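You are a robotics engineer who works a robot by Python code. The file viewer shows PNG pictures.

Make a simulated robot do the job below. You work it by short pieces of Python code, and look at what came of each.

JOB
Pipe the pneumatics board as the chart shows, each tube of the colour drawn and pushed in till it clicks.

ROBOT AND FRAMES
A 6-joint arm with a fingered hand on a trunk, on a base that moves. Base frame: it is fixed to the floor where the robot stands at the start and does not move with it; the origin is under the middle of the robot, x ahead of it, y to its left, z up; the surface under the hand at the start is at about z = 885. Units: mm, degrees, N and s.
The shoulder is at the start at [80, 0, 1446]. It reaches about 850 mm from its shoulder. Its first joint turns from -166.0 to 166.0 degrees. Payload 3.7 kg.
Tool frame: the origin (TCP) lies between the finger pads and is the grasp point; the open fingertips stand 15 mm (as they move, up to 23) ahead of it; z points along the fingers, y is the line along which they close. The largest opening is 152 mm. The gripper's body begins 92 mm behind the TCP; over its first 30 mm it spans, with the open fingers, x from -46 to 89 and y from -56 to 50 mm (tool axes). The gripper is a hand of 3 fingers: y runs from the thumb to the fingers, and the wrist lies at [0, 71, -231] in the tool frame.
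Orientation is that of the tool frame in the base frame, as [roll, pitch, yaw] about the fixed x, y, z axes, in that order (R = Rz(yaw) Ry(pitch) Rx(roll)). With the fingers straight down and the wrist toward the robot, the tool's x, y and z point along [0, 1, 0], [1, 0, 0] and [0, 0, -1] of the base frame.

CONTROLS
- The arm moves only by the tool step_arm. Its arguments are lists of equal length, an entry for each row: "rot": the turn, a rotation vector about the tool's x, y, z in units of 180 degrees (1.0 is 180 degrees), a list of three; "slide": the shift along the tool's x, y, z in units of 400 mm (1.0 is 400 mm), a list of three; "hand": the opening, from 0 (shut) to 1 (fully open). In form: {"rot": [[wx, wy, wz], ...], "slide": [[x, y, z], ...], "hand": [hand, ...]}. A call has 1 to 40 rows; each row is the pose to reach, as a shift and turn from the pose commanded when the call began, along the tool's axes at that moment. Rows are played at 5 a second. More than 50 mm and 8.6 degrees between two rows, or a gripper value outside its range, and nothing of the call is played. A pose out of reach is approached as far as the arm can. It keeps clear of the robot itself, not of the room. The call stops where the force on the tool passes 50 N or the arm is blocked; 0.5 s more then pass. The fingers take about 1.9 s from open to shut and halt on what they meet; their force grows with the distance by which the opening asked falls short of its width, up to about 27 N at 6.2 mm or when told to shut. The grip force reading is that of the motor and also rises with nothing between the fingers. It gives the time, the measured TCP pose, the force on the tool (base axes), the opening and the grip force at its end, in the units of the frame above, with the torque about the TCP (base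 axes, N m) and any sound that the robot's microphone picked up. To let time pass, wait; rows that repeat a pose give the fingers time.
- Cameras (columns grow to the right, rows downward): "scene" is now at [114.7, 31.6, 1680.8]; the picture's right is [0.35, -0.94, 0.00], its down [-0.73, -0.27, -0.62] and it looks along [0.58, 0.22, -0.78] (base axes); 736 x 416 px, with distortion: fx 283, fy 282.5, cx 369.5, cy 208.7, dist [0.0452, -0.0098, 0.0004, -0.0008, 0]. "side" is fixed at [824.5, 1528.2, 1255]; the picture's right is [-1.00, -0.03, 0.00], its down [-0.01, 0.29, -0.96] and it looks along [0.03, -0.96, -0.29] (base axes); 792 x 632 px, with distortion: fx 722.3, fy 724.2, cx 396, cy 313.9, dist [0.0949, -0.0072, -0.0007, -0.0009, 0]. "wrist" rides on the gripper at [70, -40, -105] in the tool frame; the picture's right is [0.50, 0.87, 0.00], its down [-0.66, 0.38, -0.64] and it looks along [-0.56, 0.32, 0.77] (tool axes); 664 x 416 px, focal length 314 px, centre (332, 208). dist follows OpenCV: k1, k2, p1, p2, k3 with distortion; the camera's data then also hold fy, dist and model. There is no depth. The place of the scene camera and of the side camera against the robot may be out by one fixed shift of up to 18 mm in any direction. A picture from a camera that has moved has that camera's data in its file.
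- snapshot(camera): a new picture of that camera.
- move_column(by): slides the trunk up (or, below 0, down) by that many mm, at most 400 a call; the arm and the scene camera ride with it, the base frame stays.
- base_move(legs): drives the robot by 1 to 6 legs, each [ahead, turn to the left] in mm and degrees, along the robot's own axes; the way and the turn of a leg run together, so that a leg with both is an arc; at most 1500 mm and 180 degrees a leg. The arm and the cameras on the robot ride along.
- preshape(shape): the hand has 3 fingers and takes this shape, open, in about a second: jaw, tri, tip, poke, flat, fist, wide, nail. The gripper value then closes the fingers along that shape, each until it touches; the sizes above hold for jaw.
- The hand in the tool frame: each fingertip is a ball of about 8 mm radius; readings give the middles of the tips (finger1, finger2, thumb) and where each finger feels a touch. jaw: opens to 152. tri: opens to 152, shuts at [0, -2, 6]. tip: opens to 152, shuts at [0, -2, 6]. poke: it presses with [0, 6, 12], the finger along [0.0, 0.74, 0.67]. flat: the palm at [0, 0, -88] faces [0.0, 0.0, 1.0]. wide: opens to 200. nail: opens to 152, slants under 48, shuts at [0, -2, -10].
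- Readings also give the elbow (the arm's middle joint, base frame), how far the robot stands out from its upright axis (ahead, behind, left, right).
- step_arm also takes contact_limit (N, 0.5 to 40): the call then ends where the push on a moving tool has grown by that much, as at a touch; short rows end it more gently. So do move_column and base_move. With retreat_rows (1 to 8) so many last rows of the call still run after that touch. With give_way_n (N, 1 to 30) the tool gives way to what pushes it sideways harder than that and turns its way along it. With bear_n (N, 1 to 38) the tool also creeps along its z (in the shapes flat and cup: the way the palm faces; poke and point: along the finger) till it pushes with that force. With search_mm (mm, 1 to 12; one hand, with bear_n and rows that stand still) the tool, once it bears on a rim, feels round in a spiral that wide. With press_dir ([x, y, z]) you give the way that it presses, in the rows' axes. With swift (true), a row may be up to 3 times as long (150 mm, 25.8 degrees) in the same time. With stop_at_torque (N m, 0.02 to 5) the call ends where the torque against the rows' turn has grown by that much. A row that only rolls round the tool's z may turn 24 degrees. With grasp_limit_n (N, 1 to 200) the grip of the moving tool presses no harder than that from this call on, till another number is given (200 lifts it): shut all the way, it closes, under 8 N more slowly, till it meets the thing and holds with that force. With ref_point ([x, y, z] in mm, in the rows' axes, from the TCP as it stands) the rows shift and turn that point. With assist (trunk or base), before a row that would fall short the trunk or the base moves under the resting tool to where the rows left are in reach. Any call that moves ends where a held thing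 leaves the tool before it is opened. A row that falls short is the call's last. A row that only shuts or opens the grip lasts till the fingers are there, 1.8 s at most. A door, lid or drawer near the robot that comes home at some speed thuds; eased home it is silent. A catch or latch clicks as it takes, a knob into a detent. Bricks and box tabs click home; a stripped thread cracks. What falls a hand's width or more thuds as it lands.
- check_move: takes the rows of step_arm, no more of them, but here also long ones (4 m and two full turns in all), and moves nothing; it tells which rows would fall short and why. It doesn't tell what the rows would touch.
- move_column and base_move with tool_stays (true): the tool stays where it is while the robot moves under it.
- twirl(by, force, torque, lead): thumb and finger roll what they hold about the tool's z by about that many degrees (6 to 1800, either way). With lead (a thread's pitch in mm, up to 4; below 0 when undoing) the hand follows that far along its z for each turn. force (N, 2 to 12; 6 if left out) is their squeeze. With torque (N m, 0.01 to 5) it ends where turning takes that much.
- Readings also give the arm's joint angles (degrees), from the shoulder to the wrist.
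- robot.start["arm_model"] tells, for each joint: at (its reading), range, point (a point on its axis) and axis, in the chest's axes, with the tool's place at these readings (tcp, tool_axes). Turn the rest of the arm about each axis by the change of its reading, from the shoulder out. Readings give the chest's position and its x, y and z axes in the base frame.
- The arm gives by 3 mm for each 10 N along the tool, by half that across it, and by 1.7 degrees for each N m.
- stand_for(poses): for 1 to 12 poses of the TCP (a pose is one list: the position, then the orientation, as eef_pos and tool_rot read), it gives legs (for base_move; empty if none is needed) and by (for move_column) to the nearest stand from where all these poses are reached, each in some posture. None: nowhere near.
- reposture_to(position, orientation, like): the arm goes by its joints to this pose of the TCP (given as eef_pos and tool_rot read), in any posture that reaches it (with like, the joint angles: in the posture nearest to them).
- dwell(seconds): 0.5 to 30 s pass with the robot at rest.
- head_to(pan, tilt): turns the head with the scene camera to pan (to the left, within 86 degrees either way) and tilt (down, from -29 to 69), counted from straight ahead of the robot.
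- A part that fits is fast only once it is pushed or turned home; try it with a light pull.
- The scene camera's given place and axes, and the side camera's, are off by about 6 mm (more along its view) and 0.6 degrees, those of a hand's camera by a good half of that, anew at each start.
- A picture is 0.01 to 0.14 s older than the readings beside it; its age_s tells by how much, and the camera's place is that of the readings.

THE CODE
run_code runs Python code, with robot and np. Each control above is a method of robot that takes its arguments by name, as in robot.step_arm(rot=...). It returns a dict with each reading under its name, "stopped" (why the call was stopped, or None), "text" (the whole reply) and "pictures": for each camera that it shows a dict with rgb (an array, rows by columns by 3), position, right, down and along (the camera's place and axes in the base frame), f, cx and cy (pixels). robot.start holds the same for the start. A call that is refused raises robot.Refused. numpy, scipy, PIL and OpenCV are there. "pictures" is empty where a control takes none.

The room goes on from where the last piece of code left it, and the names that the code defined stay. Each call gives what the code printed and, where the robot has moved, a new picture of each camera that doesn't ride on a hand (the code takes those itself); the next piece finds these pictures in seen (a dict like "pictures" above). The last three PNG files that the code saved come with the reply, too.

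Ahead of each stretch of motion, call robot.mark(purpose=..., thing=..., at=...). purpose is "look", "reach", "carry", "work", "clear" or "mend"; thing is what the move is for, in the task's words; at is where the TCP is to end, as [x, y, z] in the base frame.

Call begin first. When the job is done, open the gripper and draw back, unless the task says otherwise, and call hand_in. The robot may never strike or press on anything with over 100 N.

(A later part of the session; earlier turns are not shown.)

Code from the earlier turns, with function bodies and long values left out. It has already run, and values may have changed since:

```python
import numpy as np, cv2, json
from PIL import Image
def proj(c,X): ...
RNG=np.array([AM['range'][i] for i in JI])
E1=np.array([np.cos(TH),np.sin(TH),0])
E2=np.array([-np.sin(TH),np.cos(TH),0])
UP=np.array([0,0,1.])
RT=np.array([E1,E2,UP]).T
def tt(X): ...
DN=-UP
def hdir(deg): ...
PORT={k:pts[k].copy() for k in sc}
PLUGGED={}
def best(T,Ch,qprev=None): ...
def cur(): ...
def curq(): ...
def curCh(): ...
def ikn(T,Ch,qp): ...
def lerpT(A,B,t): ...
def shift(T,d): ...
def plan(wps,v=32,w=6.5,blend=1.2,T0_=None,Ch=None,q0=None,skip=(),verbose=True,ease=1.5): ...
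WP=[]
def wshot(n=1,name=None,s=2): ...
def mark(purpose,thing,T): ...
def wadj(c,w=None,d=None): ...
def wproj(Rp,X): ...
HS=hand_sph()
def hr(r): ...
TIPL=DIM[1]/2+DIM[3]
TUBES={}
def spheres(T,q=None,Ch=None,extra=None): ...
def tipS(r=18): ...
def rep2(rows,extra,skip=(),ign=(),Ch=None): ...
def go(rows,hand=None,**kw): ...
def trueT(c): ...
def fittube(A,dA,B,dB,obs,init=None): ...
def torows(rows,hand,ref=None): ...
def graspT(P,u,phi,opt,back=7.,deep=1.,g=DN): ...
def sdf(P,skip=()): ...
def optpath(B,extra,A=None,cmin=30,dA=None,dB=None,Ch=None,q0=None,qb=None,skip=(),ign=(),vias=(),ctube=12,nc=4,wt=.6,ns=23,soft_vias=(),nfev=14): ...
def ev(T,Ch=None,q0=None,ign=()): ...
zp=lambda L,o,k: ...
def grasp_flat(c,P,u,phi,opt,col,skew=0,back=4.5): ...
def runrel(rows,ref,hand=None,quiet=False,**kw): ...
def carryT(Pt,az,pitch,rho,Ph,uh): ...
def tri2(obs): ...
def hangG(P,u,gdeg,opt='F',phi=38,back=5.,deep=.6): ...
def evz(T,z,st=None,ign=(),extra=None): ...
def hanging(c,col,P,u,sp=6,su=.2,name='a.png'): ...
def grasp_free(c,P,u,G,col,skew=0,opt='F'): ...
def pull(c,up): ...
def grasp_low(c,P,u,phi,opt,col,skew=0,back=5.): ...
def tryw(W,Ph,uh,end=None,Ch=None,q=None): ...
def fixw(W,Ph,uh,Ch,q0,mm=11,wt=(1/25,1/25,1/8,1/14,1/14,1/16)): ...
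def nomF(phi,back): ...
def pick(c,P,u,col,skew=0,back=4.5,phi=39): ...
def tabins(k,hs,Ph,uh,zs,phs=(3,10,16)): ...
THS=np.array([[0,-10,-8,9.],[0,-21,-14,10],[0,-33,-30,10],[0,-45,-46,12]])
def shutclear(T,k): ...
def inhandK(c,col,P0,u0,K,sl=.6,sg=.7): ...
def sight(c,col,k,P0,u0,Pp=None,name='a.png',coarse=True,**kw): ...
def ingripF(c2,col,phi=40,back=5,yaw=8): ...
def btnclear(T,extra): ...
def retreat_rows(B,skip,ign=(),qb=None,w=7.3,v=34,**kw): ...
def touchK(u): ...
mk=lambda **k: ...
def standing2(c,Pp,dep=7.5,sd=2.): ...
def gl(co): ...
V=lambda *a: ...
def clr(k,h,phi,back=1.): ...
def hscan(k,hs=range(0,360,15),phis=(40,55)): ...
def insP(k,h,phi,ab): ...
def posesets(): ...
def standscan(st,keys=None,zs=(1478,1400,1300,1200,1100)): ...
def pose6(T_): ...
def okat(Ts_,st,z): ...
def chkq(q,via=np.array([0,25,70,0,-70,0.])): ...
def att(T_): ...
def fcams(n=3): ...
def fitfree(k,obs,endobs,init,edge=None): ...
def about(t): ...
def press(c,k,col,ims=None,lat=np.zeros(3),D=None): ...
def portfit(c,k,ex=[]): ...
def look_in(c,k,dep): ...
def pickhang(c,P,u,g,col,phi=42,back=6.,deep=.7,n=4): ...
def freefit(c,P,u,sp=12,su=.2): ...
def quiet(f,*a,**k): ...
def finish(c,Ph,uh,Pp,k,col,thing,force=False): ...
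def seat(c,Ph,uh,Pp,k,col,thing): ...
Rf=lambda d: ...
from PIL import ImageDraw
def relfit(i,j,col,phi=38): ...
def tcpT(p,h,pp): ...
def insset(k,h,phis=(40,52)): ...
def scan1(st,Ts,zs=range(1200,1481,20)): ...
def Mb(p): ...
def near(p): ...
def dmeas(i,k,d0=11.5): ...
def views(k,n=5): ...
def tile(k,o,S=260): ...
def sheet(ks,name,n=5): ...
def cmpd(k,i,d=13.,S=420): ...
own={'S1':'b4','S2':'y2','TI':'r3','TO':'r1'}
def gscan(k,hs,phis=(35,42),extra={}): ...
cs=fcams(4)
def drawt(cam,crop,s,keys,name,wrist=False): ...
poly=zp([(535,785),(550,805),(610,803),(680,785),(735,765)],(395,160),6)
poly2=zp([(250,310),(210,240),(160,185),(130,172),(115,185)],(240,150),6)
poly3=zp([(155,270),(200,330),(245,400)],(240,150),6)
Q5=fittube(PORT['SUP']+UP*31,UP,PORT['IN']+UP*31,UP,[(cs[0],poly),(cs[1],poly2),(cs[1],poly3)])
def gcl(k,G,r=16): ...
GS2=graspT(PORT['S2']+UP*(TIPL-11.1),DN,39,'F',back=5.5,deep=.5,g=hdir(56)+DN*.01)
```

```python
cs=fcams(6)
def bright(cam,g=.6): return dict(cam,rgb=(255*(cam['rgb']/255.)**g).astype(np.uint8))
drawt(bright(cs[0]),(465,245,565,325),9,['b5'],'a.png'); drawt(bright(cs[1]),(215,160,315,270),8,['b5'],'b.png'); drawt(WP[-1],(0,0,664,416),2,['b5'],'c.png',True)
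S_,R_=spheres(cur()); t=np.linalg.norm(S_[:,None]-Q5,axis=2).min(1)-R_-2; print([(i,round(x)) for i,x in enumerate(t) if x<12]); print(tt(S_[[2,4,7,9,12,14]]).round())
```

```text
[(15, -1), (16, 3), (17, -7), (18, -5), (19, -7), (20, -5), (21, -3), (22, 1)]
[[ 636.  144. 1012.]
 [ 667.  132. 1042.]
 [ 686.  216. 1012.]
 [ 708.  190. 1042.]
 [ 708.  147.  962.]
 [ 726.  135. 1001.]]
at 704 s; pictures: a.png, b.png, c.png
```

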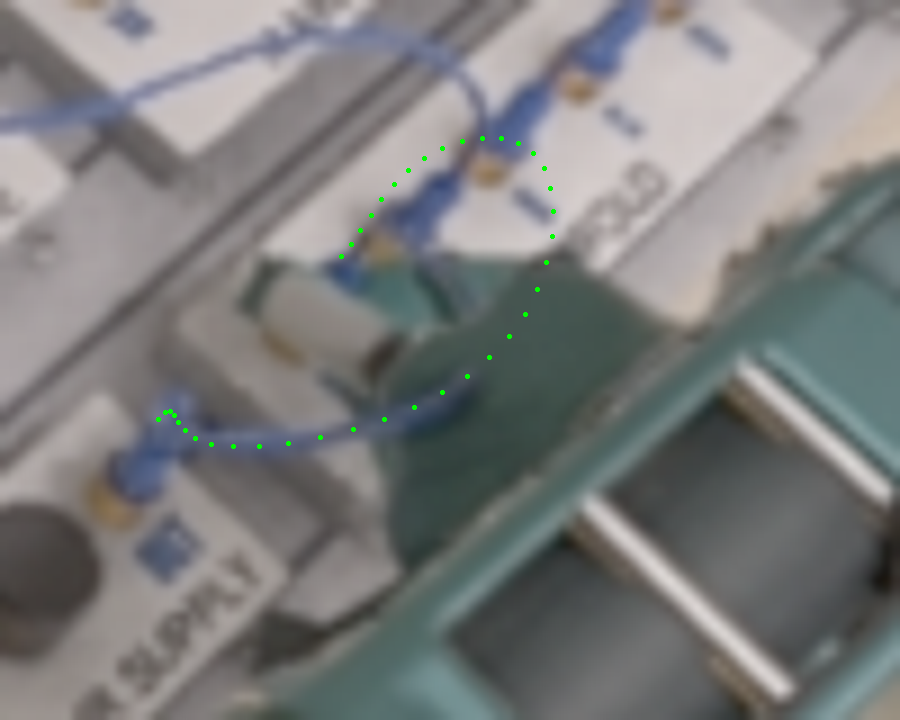

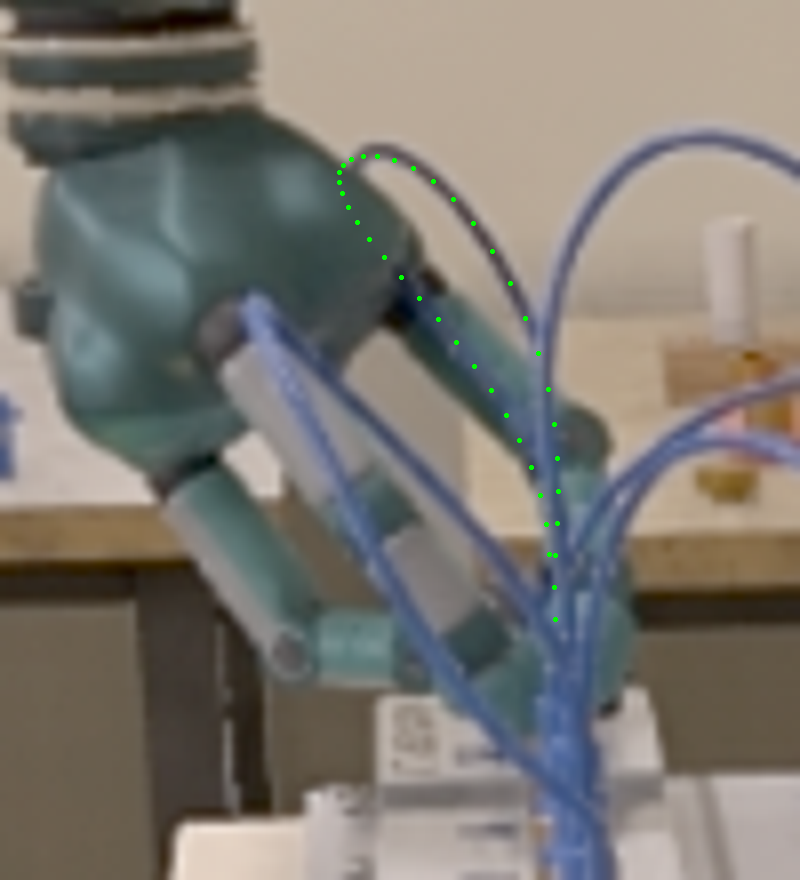

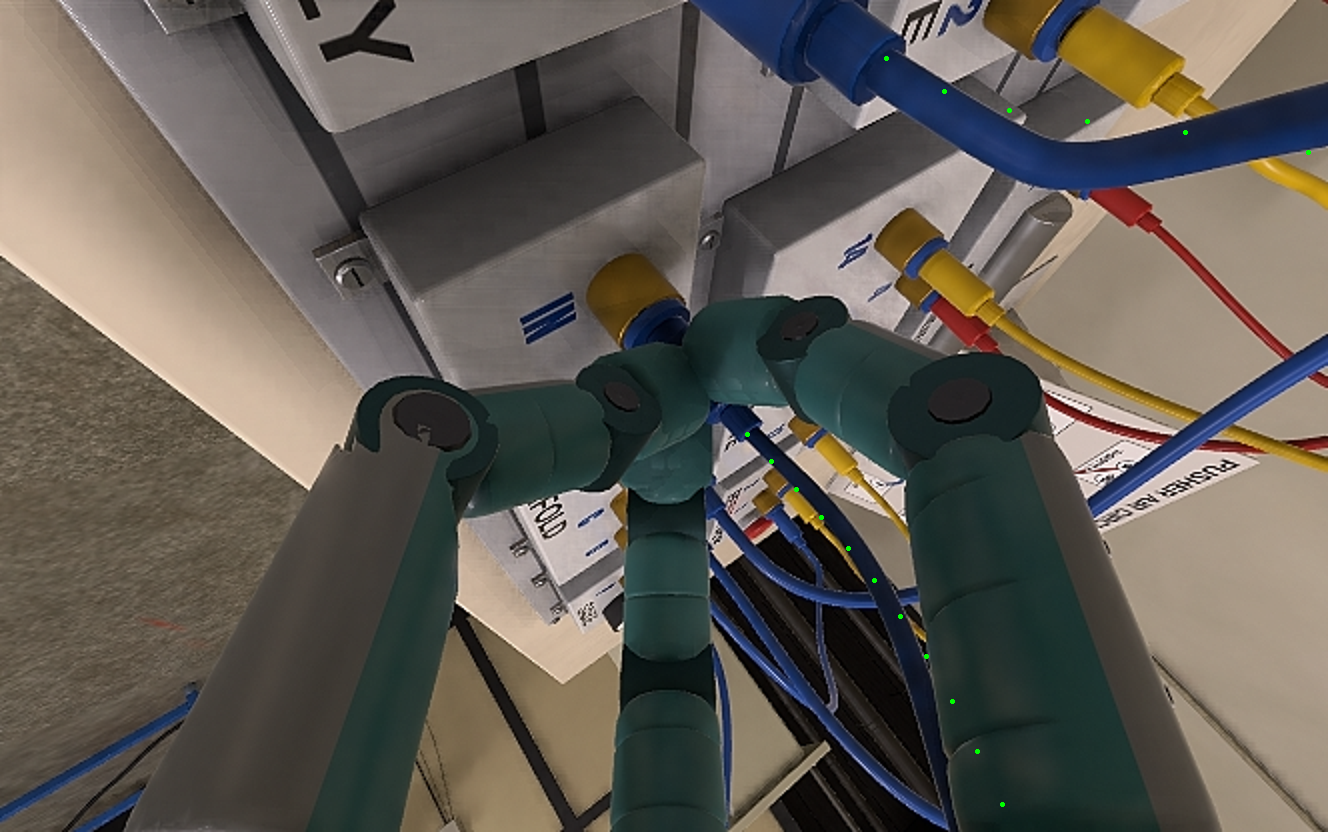

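```python
Q5b=Q5.copy(); fl=np.clip((Q5[:,2]-974)/100,0,1)[:,None]; TUBES['b5']=np.r_[Q5,Q5+fl*(E1*25+DN*15)]
T=cur(); e=hdir(350); vS=hdir(222)*np.cos(np.radians(58))+UP*np.sin(np.radians(58)); HB=shift(GS2,vS*45)
relrows=[shift(T,UP*1+e*1),shift(T,UP*4+e*7),shift(T,UP*11+e*25),shift(T,UP*20+e*52)]; A_=shift(T,UP*32+e*82)
qb,mb=best(HB,curCh()); print(qb,mb,ev(A_))
RNG[0,1]=128
try: wps=optpath(HB,tipS(20),A=A_,dA=e+UP*.7,dB=-vS,qb=qb,cmin=35,ctube=25,wt=2.5,nc=5,nfev=30,soft_vias=[(.25,V(750,130,1100)),(.6,V(590,80,1160))])
finally: RNG[0,1]=164
rows=relrows+plan([A_]+wps,T0_=relrows[-1],blend=.8,w=7.3,v=34,skip=('IN',)); rep2(rows,tipS(20),('IN',),())
q=curq()
for i,T_ in enumerate(rows):
    q=ikn(T_,curCh(),q)
    if i%2==0: print(i+1,tt(T_[:3,3]).round().astype(int),q.round().astype(int),(T_[:3,2]@RT).round(1))
print(len(rows),robot.check_move(**torows(rows[:40],0))['text'][:150])
```

```text
[  76.2   38.1   64.6    0.9 -103.    65.2] 11.975759492844162 ('m15 c89 t-1', [120, 37, 63, 1, -100, -67])
rows 19 min margin 7@7 min clear 31@18 max dq 11 max step [33.9  7.9] end q [  76   38   65    1 -103   65]
 path [[653, 186, 962], [703, 178, 981], [760, 170, 1010], [744, 188, 1090], [658, 195, 1135], [564, 175, 1110], [500, 141, 1044], [495, 133, 1004]]
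 clear [11, 14, 21, 36, 41, 66, 90, 115, 134, 138, 141, 139, 129, 123, 121, 110, 88, 67, 49, 35, 26, 21, 20]
 tubes [-12, -14, -7, -7, -11, -2, 14, 22, 24, 30, 33, 27, 23, 41, 64, 52, 39, 30, 25, 23, 18, 14, 13]
1 [653 186 962] [111  38  55   1 -92 -58] [-0.5  0.4 -0.7]
3 [676 182 972] [113  37  59   1 -95 -61] [-0.5  0.4 -0.7]
5 [708 177 983] [117  37  62   1 -98 -65] [-0.5  0.4 -0.7]
7 [ 760  170 1010] [ 121   34   74   -3 -103  -64] [-0.4  0.5 -0.8]
9 [ 762  181 1064] [ 119   29   91   -4 -106  -52] [-0.3  0.7 -0.7]
11 [ 720  194 1111] [ 113   27  101   -3 -108  -34] [-0.2  0.8 -0.5]
13 [ 658  195 1135] [ 104   25  107   -1 -108  -13] [-0.2  0.9 -0.5]
15 [ 593  184 1125] [  95   24  106    2 -108    8] [-0.1  0.9 -0.5]
17 [ 538  165 1091] [  87   25  100    3 -108   26] [-0.1  0.8 -0.6]
19 [ 500  141 1044] [  81   28   89    4 -107   44] [ 0.1  0.7 -0.7]
21 [ 493  133 1011] [  77   34   74    3 -105   59] [ 0.2  0.6 -0.8]
23 [ 496  134 1002] [  76   38   65    1 -103   65] [ 0.4  0.5 -0.8]
23 every row is in reach
fingertips at the last pose, as now bent (base frame): [[936.0, 102.0, 1007.0], [954.0, 94.0, 1004.0], [944.0, 91.0, 1006.0]]
at 704 s; pictures: scene, side
```

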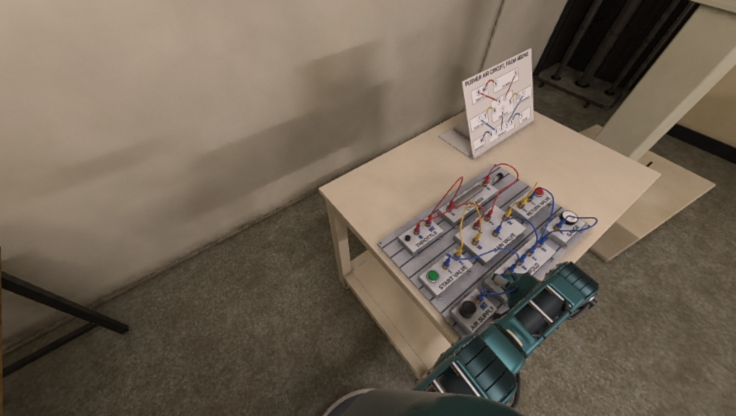

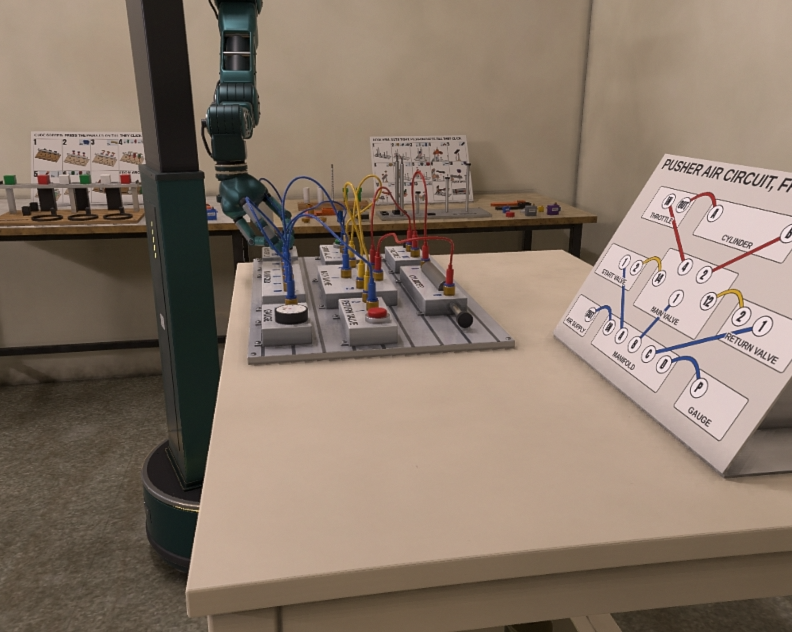

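```python
ref=shift(cur(),-1.2*E1-.4*E2+UP*.8); part=rows[:6]+[lerpT(rows[5],rows[6],.9),rows[6]]
mark('clear','last blue tube, let go of the plug in manifold port IN',part[-1][:3,3])
r=runrel(part,ref,[hr(15),hr(17),hr(19)]+[hr(19)]*5)
c=wshot(3,'c.png'); cs=fcams(4)
drawt(bright(cs[0]),(450,230,570,330),8,['b5'],'a.png'); drawt(bright(cs[1]),(190,150,310,270),7,['b5'],'b.png')
```

```text
t 706.3 stop: None | tbl [ 758.7  169.4 1008.8] F [-0.4 -1.  -0.1] open 21.0 grip 0.0 q [ 121   34   73   -2 -102  -65] zc 1450.3
    fingertips: [[18.2, 9.6, 6.1], [-17.2, 9.4, 6.3], [0.3, -19.6, 6.6]]
    joints allow a turn about the tool's z of: [90.0, -100.0]
wrist picture 230
at 706 s; pictures: scene, side, c.png, a.png, b.png
```

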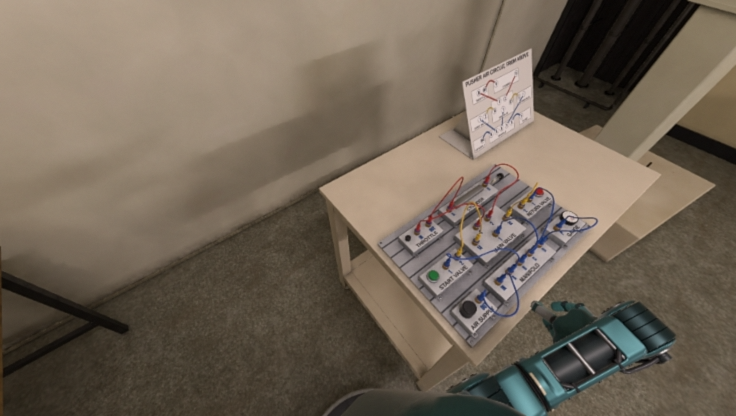

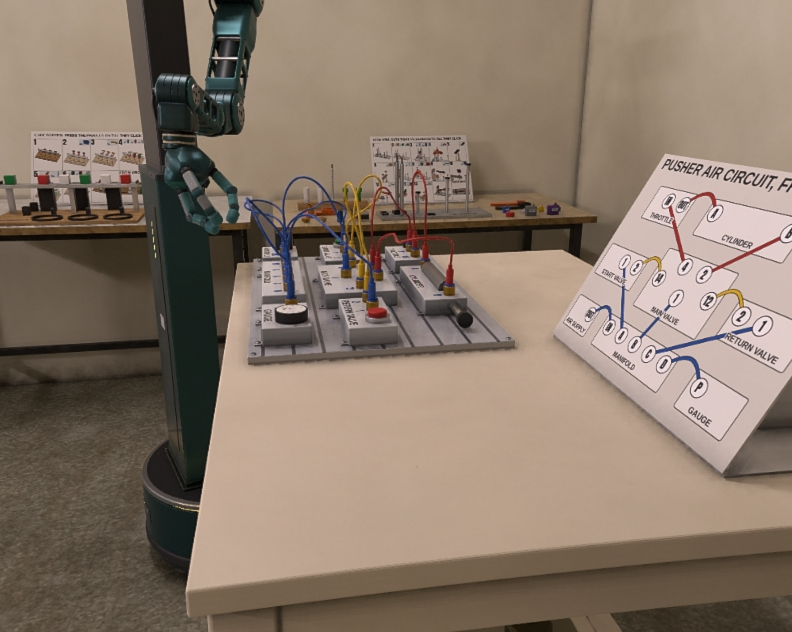

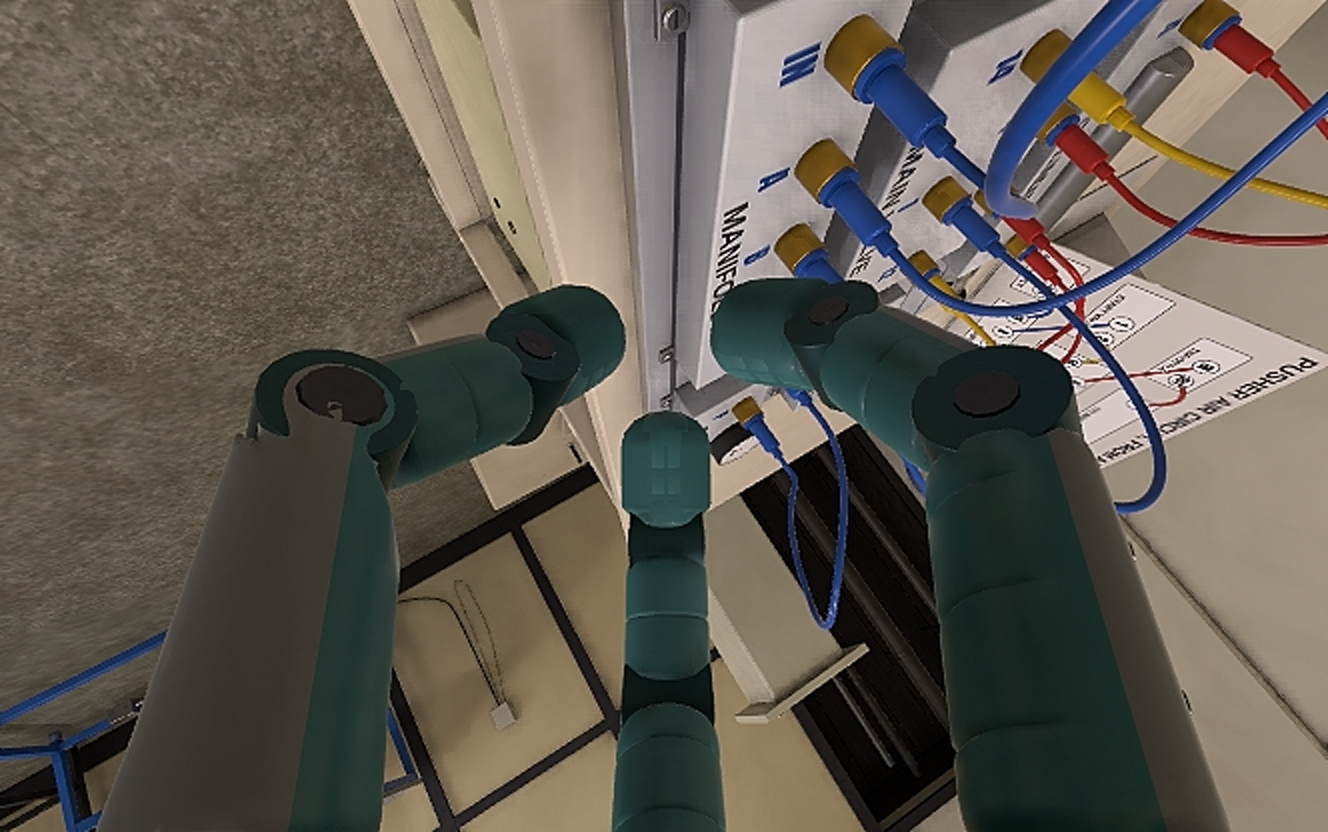

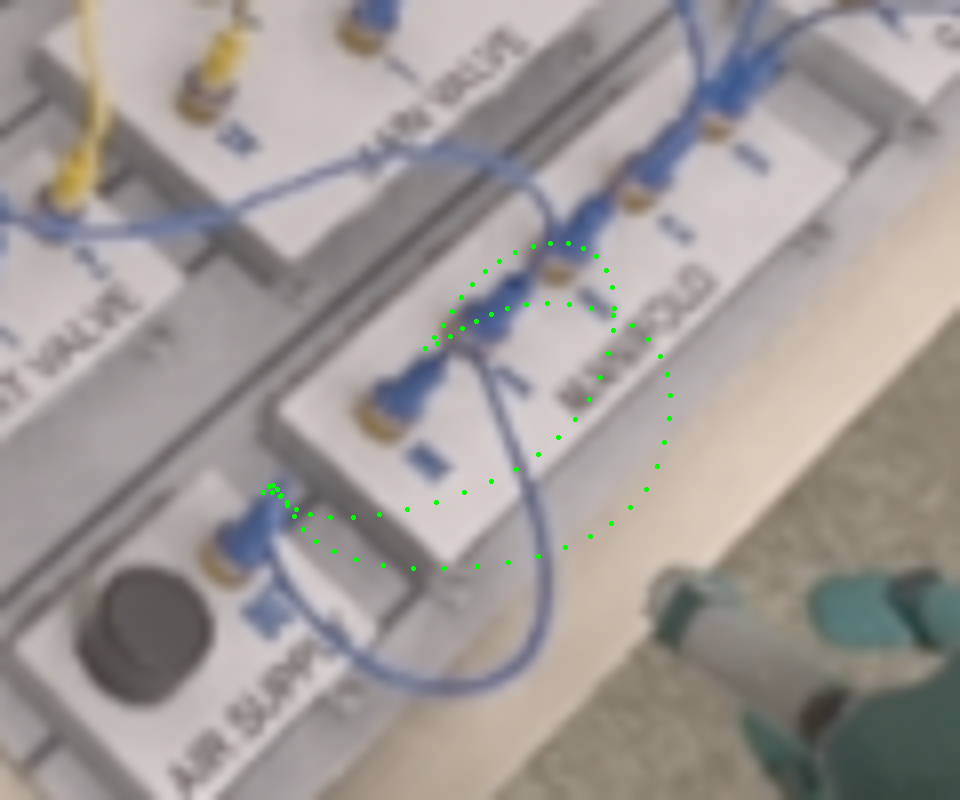

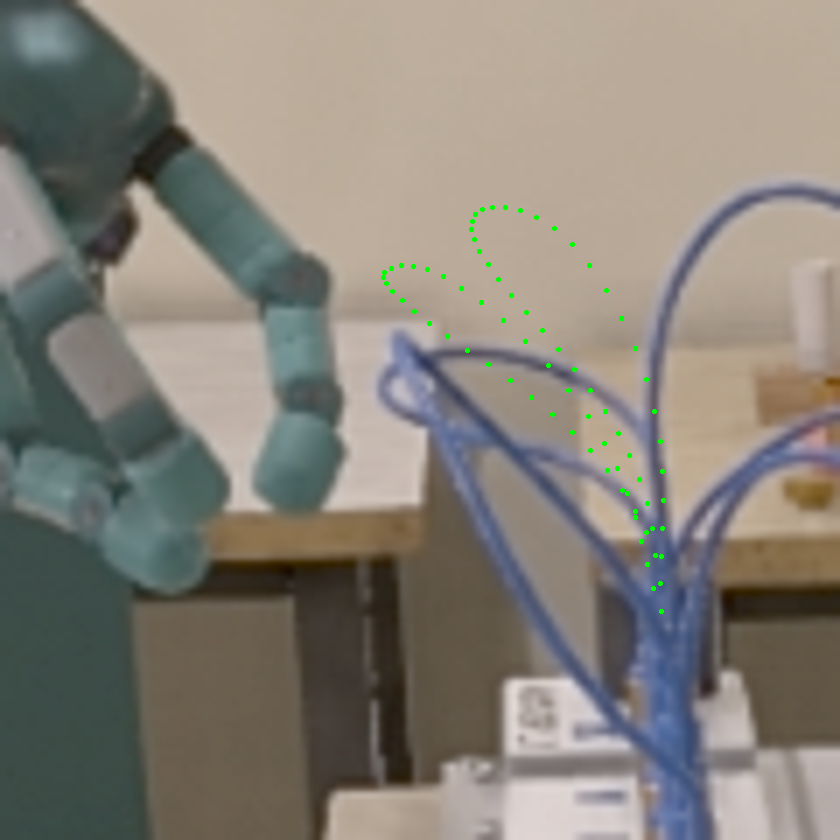

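```python
for k in ('IN','A','M1','CA','P'):
    print(k); Pq=portfit(c,k); Ps,us=standing2(c,Pq,12,sd=3.)
poly=zp([(275,560),(310,625),(370,672),(450,690),(515,668),(545,600),(535,510),(505,420),(470,350)],(450,230),8)
poly2=zp([(640,425),(590,385),(520,358),(450,352),(395,370),(385,395),(420,425),(520,450),(590,470),(640,520)],(190,150),7)
init=np.array([V(640,85,1010),V(670,65,1030),V(715,90,1025),V(700,150,1005),V(660,185,1005)])
TUBES['b5']=fittube(PORT['SUP']+UP*31,UP,PORT['IN']+UP*31,UP,[(cs[0],poly),(cs[1],poly2)],init)
RNG[0,1]=129
try: wps=optpath(HB,tipS(20),dA=UP+E1*.1,dB=-vS,qb=qb,cmin=35,ctube=28,wt=2.5,nc=5,nfev=30,soft_vias=[(.25,V(735,165,1085)),(.6,V(590,150,1120))])
finally: RNG[0,1]=164
rows=plan(wps,blend=.8,w=7.3,v=34); rep2(rows,tipS(20),(),()); print(robot.check_move(**torows(rows[:40],0))['text'][:150])
```

```text
IN
port [640.5 192.  942.6] err 0.08 n 93
standing plug [640.1 193.4 953.9] tilt [ 2.5 -4.8] depth 13.3 err 0.14 n 70
A
port [640.9 240.9 942.7] err 0.09 n 72
standing plug [641.1 241.8 954.3] tilt [ 0.1 -2.7] depth 13.1 err 0.15 n 53
M1
port [539.2 317.5 942.7] err 0.11 n 55
standing plug [539.1 317.  954.2] tilt [0. 2.] depth 13.2 err 0.16 n 43
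CA
port [385.6 276.4 942.7] err 0.13 n 46
standing plug [385.2 276.7 954.3] tilt [ 1.4 -1.3] depth 13.1 err 0.13 n 50
P
port [642.8 486.2 942.5] err 0.20 n 36
standing plug [642.7 486.2 952.3] tilt [0.6 0.1] depth 14.9 err 0.18 n 27
tube [[639, 109, 974], [641, 90, 1006], [666, 63, 1021], [701, 65, 1024], [717, 99, 1023], [702, 136, 1017], [672, 164, 1014], [647, 185, 999]] len 302 cost 21
rows 16 min margin 7@5 min clear 31@15 max dq 12 max step [37.3  8. ] end q [  76   38   64    1 -103   65]
 path [[759, 169, 1011], [748, 172, 1040], [696, 177, 1073], [631, 175, 1088], [561, 162, 1083], [510, 145, 1060], [492, 134, 1026], [496, 133, 1004]]
 clear [91, 98, 97, 95, 89, 84, 83, 89, 85, 72, 62, 49, 38, 27, 21, 20]
 tubes [26, 30, 37, 37, 26, 38, 50, 37, 29, 27, 27, 27, 25, 17, 14, 13]
every row is in reach
fingertips at the last pose, as now bent (base frame): [[933.0, 111.0, 1006.0], [966.0, 98.0, 1006.0], [942.0, 84.0, 986.0]]
at 706 s; pictures: scene, side
```

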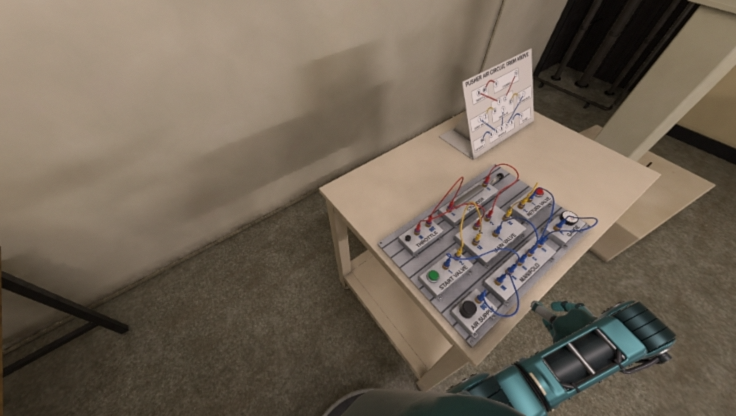

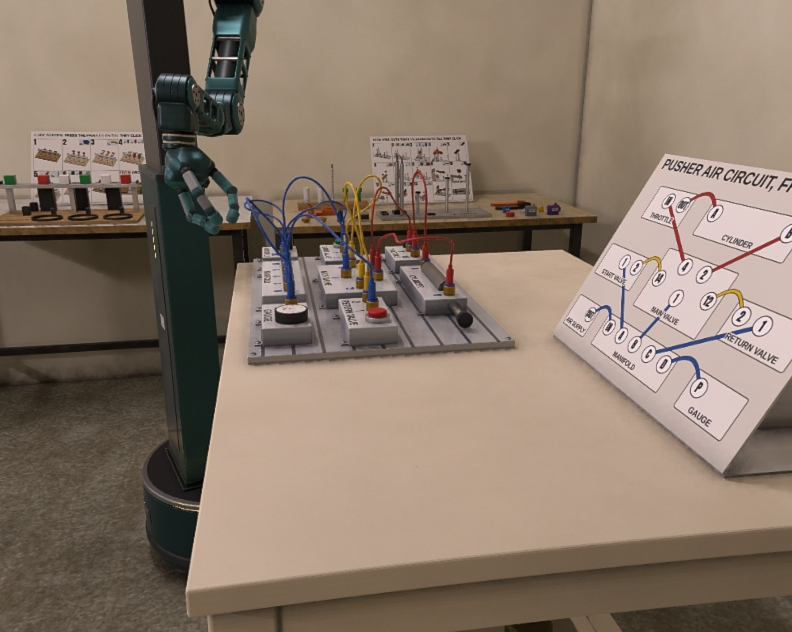

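```python
mark('mend','yellow tube, plug in start valve port 2 stands proud',GS2[:3,3])
r=go(rows,hr(17))
c=wshot(3,'a.png'); Pq,Ps,us=look_in(c,'S2',11.2)
```

```text
t 709.8 stop: None | tbl [ 497.9  134.9 1004.7] F [ 0.1 -0.  -0.8] open 17.0 grip 0.1 q [  76   38   64    1 -103   65] zc 1450.3
    fingertips: [[14.5, 8.6, 5.4], [-14.4, 9.2, 5.9], [-0.7, -16.6, 6.6]]
    joints allow a turn about the tool's z of: [100.0, -70.0]
wrist picture 231
port [520.1 159.2 941.9] err 0.13 n 93
standing plug [520.2 159.6 955. ] tilt [-0.2 -1.3] depth 11.5 err 0.15 n 80
skew 0.5 phi 40.1 lat 4.5 back 44.6 deep -23.9
pinch - port [-17.3 -16.6  58.1]
at 710 s; pictures: scene, side, a.png, b.png
```

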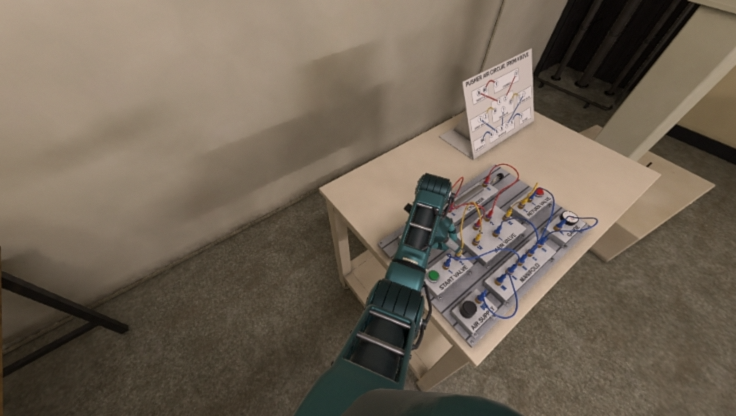

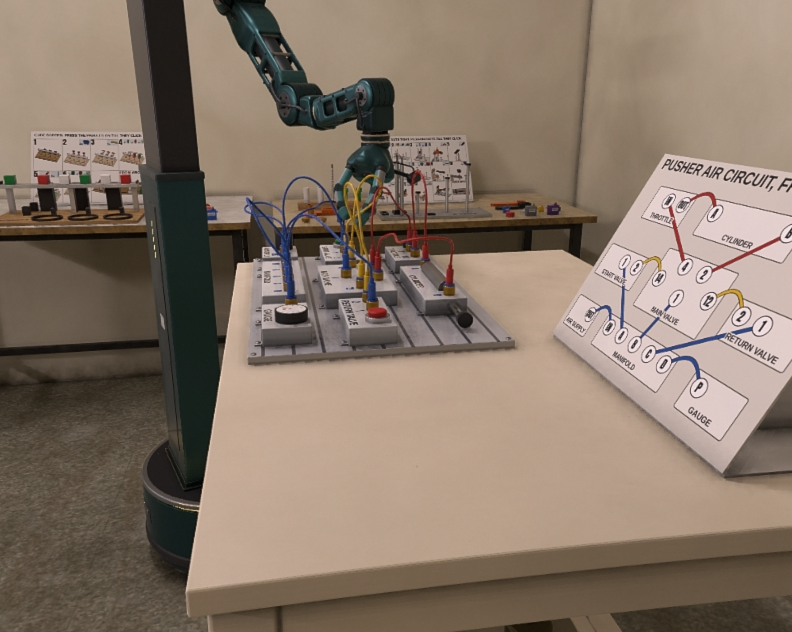

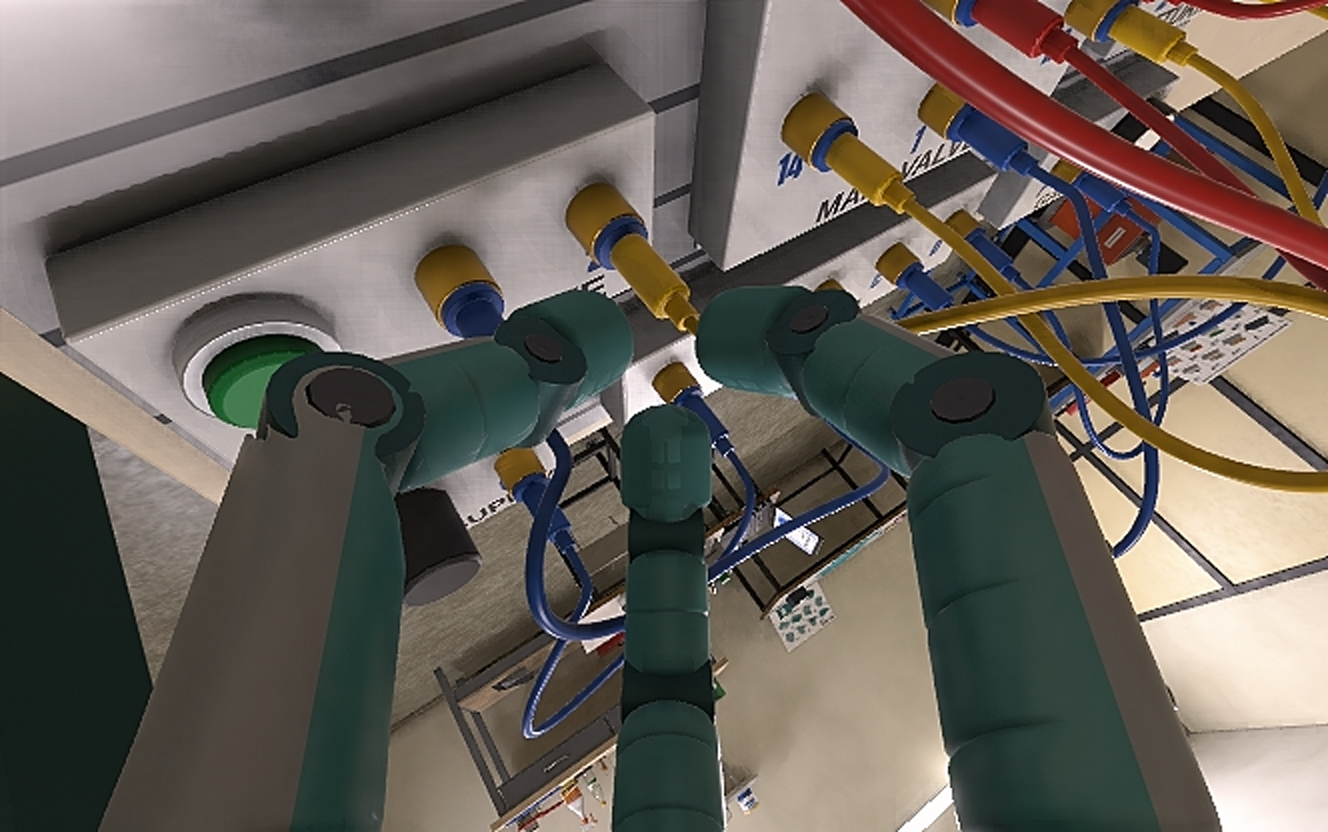

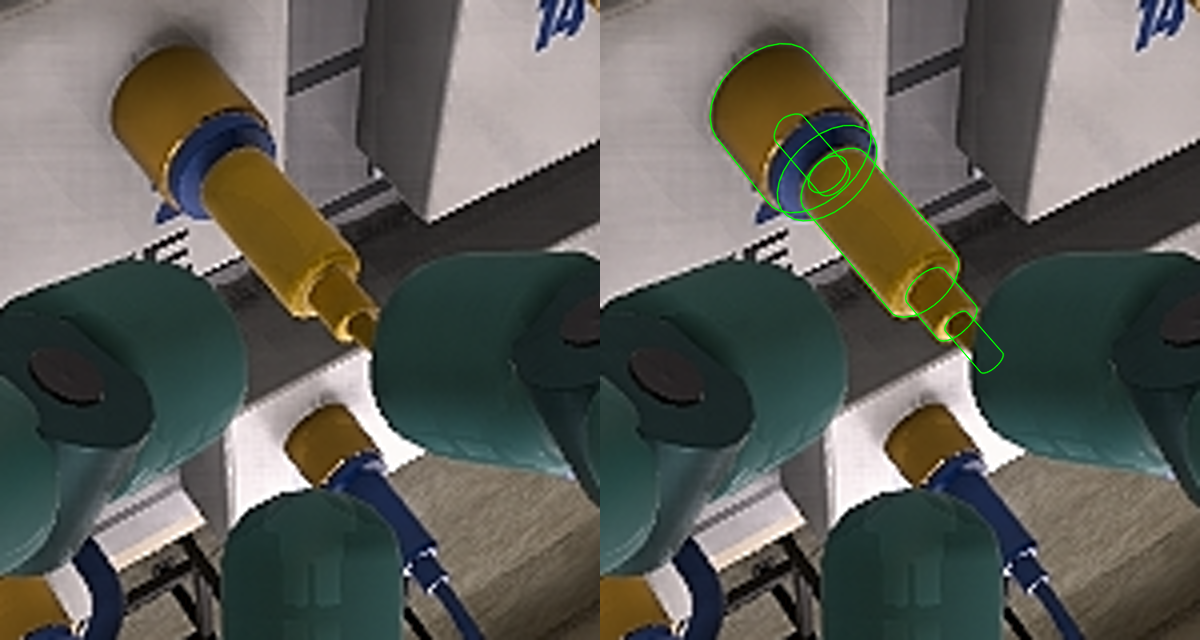

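```python
Tc=trueT(c); G=graspT(Pq+UP*(TIPL-11.4),DN,39.5,'F',back=5.8,deep=.5,g=hdir(56)+DN*.01)
r=runrel([lerpT(Tc,G,t) for t in (.15,.45,.75,.93,1)],Tc,[hr(18)]*5)
c=wshot(3); Pq,Ps,us=look_in(c,'S2',11.4)
```

```text
t 711.1 stop: None | tbl [514.8 150.  964. ] F [ 0.6 -0.  -0.6] open 19.6 grip 0.1 q [ 79  40  53   0 -93  62] zc 1450.3
    fingertips: [[14.7, 9.2, 5.7], [-15.3, 8.8, 5.9], [0.1, -17.8, 6.0]]
    joints allow a turn about the tool's z of: [100.0, -40.0]
wrist picture 232
port [518.2 159.1 942.6] err 0.11 n 82
standing plug [519.  159.7 955.4] tilt [-2.8 -2.3] depth 11.7 err 0.13 n 70
skew -1.0 phi 43.0 lat -0.0 back 5.8 deep -0.3
pinch - port [ 0.3  0.1 18.6]
at 711 s; pictures: scene, side, b.png
```

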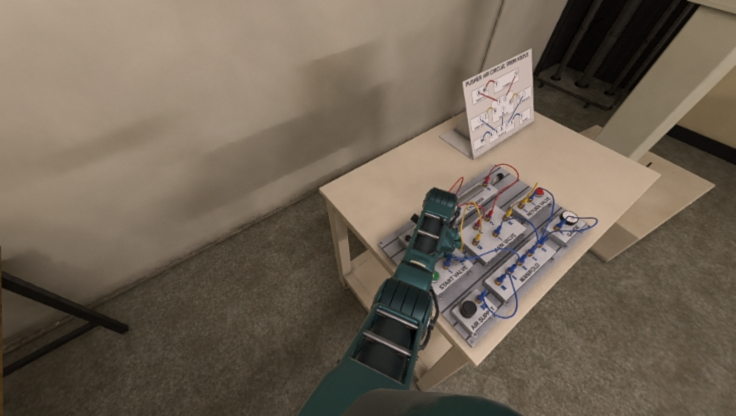

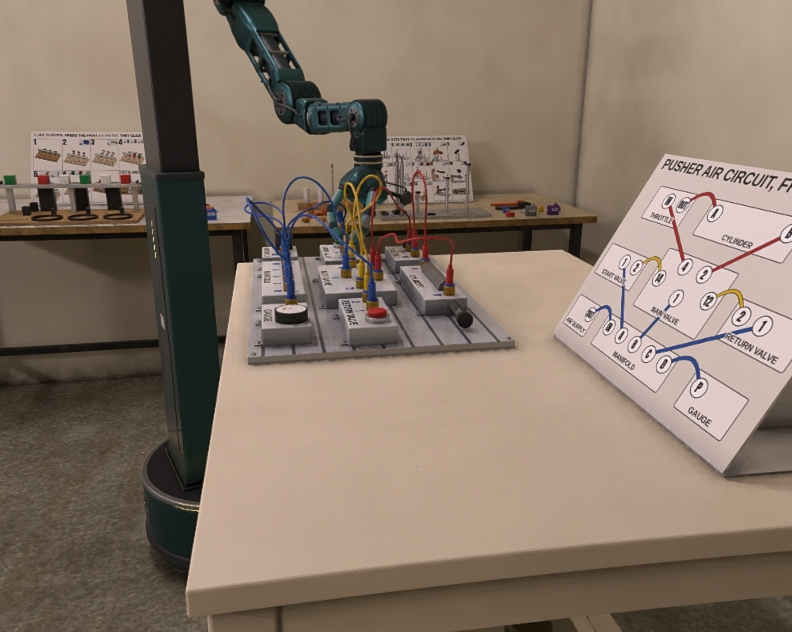

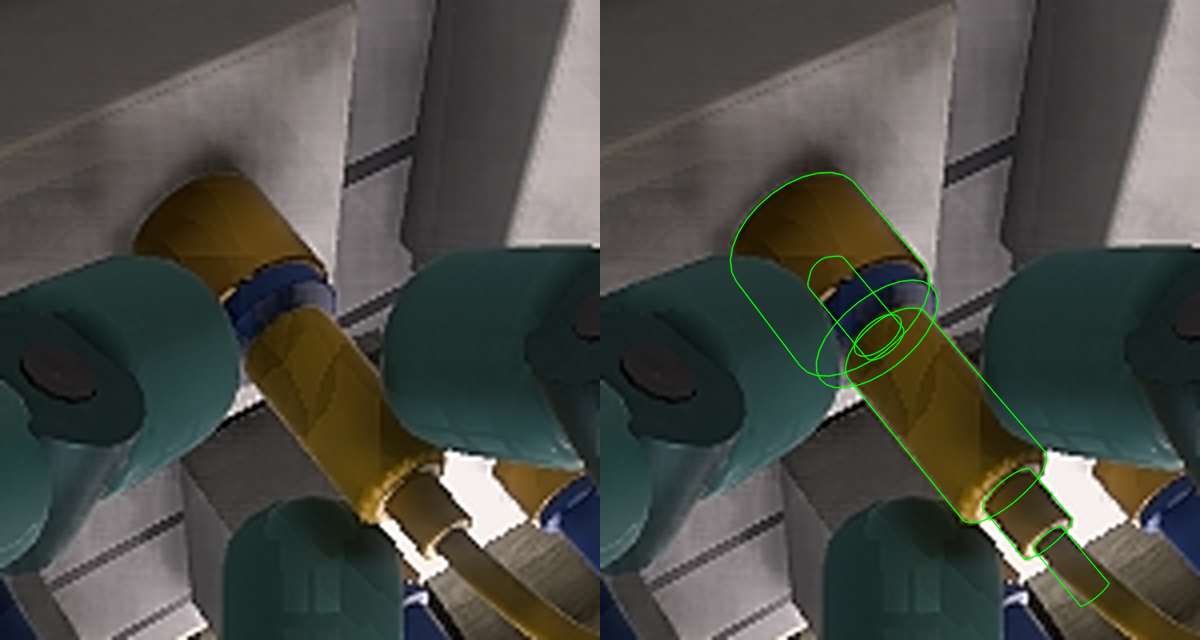

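```python
Tc=trueT(c); G2=shift(Tc,hdir(40)*.8); r=runrel([G2,G2,G2],Tc,[hr(14),0,0])
c=wshot(3); Pq,Ps,us=look_in(c,'S2',11.4)
```

```text
t 712.5 stop: None | tbl [514.1 151.2 965.6] F [-0.4  0.7 -0.7] open 13.3 grip 27.2 q [ 79  40  53   0 -93  62] zc 1450.3
    mean force: [-0.38, 0.16, 0.33]
    fingertips: [[9.8, 6.4, 3.8], [-9.2, 6.3, 3.0], [0.4, 1.5, -2.4]]
    touch: [[4.6, 7.6, 4.8], [-4.7, 6.9, 6.1], -]
    joints allow a turn about the tool's z of: [100.0, -40.0]
wrist picture 233
port [519.4 159.2 941.9] err 0.11 n 110
standing plug [519.7 159.7 955.1] tilt [-1. -2.] depth 11.4 err 0.13 n 22
skew 0.2 phi 41.6 lat -0.1 back 6.3 deep 0.3
pinch - port [-0.   0.3 19.5]
at 713 s; pictures: scene, side, b.png
```

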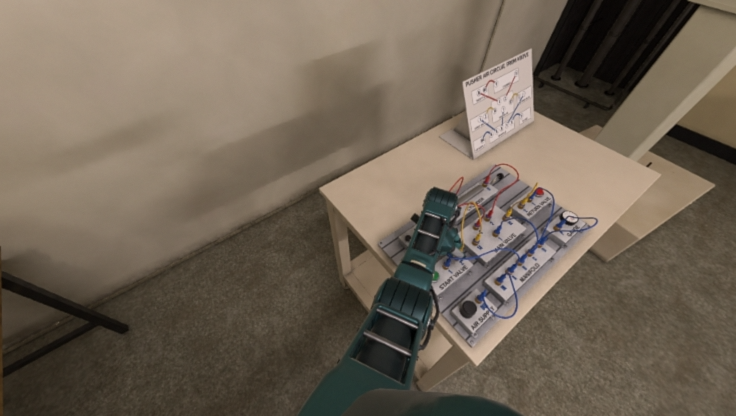

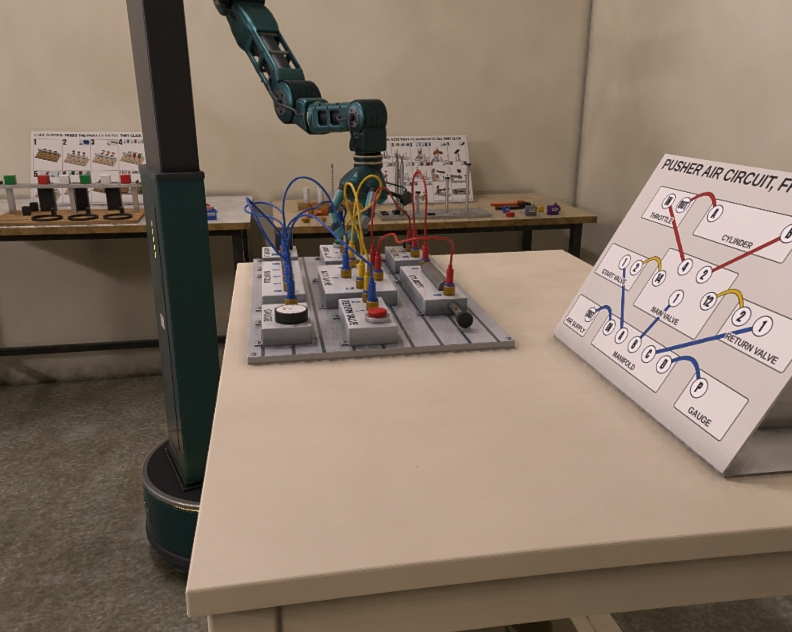

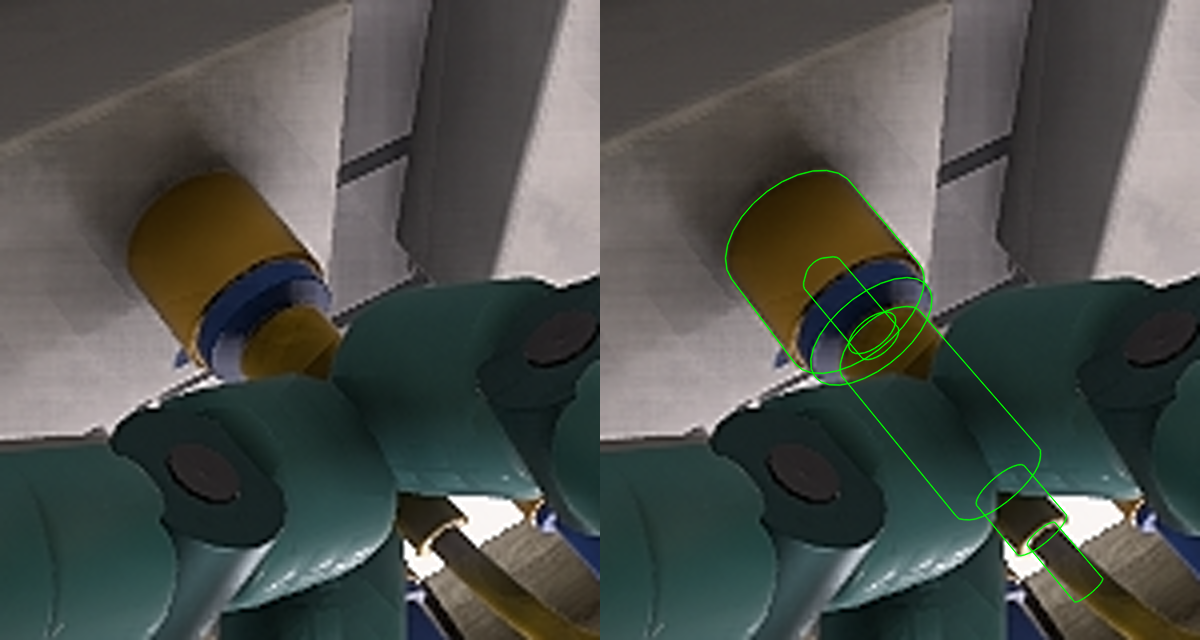

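```python
mark('work','yellow tube, light pull on the plug in start valve port 2',Tc[:3,3]+UP*4)
Tc=trueT(c); TS2=Tc.copy(); r=runrel([shift(Tc,UP*z) for z in (2,4,4.5,4.5)],Tc,0)
c=wshot(3); print('moved',(trueT(c)[:3,3]-Tc[:3,3])@RT); Pq,Ps,us=look_in(c,'S2',10.5)
```

```text
t 713.4 stop: None | tbl [514.  150.7 965.4] F [-0.1 -0.3 -6.9] open 13.3 grip 27.2 q [ 79  40  54   1 -94  62] zc 1451.3
    fingertips: [[9.8, 6.4, 3.8], [-9.2, 6.3, 3.0], [0.4, 1.5, -2.4]]
    touch: [[4.7, 7.7, 4.5], [-5.5, 7.3, 6.5], -]
    joints allow a turn about the tool's z of: [100.0, -40.0]
wrist picture 234
moved [1.5 0.9 1. ]
port [520.4 159.7 942.1] err 0.14 n 108
standing plug [520.6 160.4 955.5] tilt [-0.5 -2. ] depth 11.2 err 0.15 n 25
skew 0.5 phi 41.1 lat -0.5 back 6.9 deep 0.9
pinch - port [ 0.5  0.7 20.3]
at 713 s; pictures: scene, side, b.png
```

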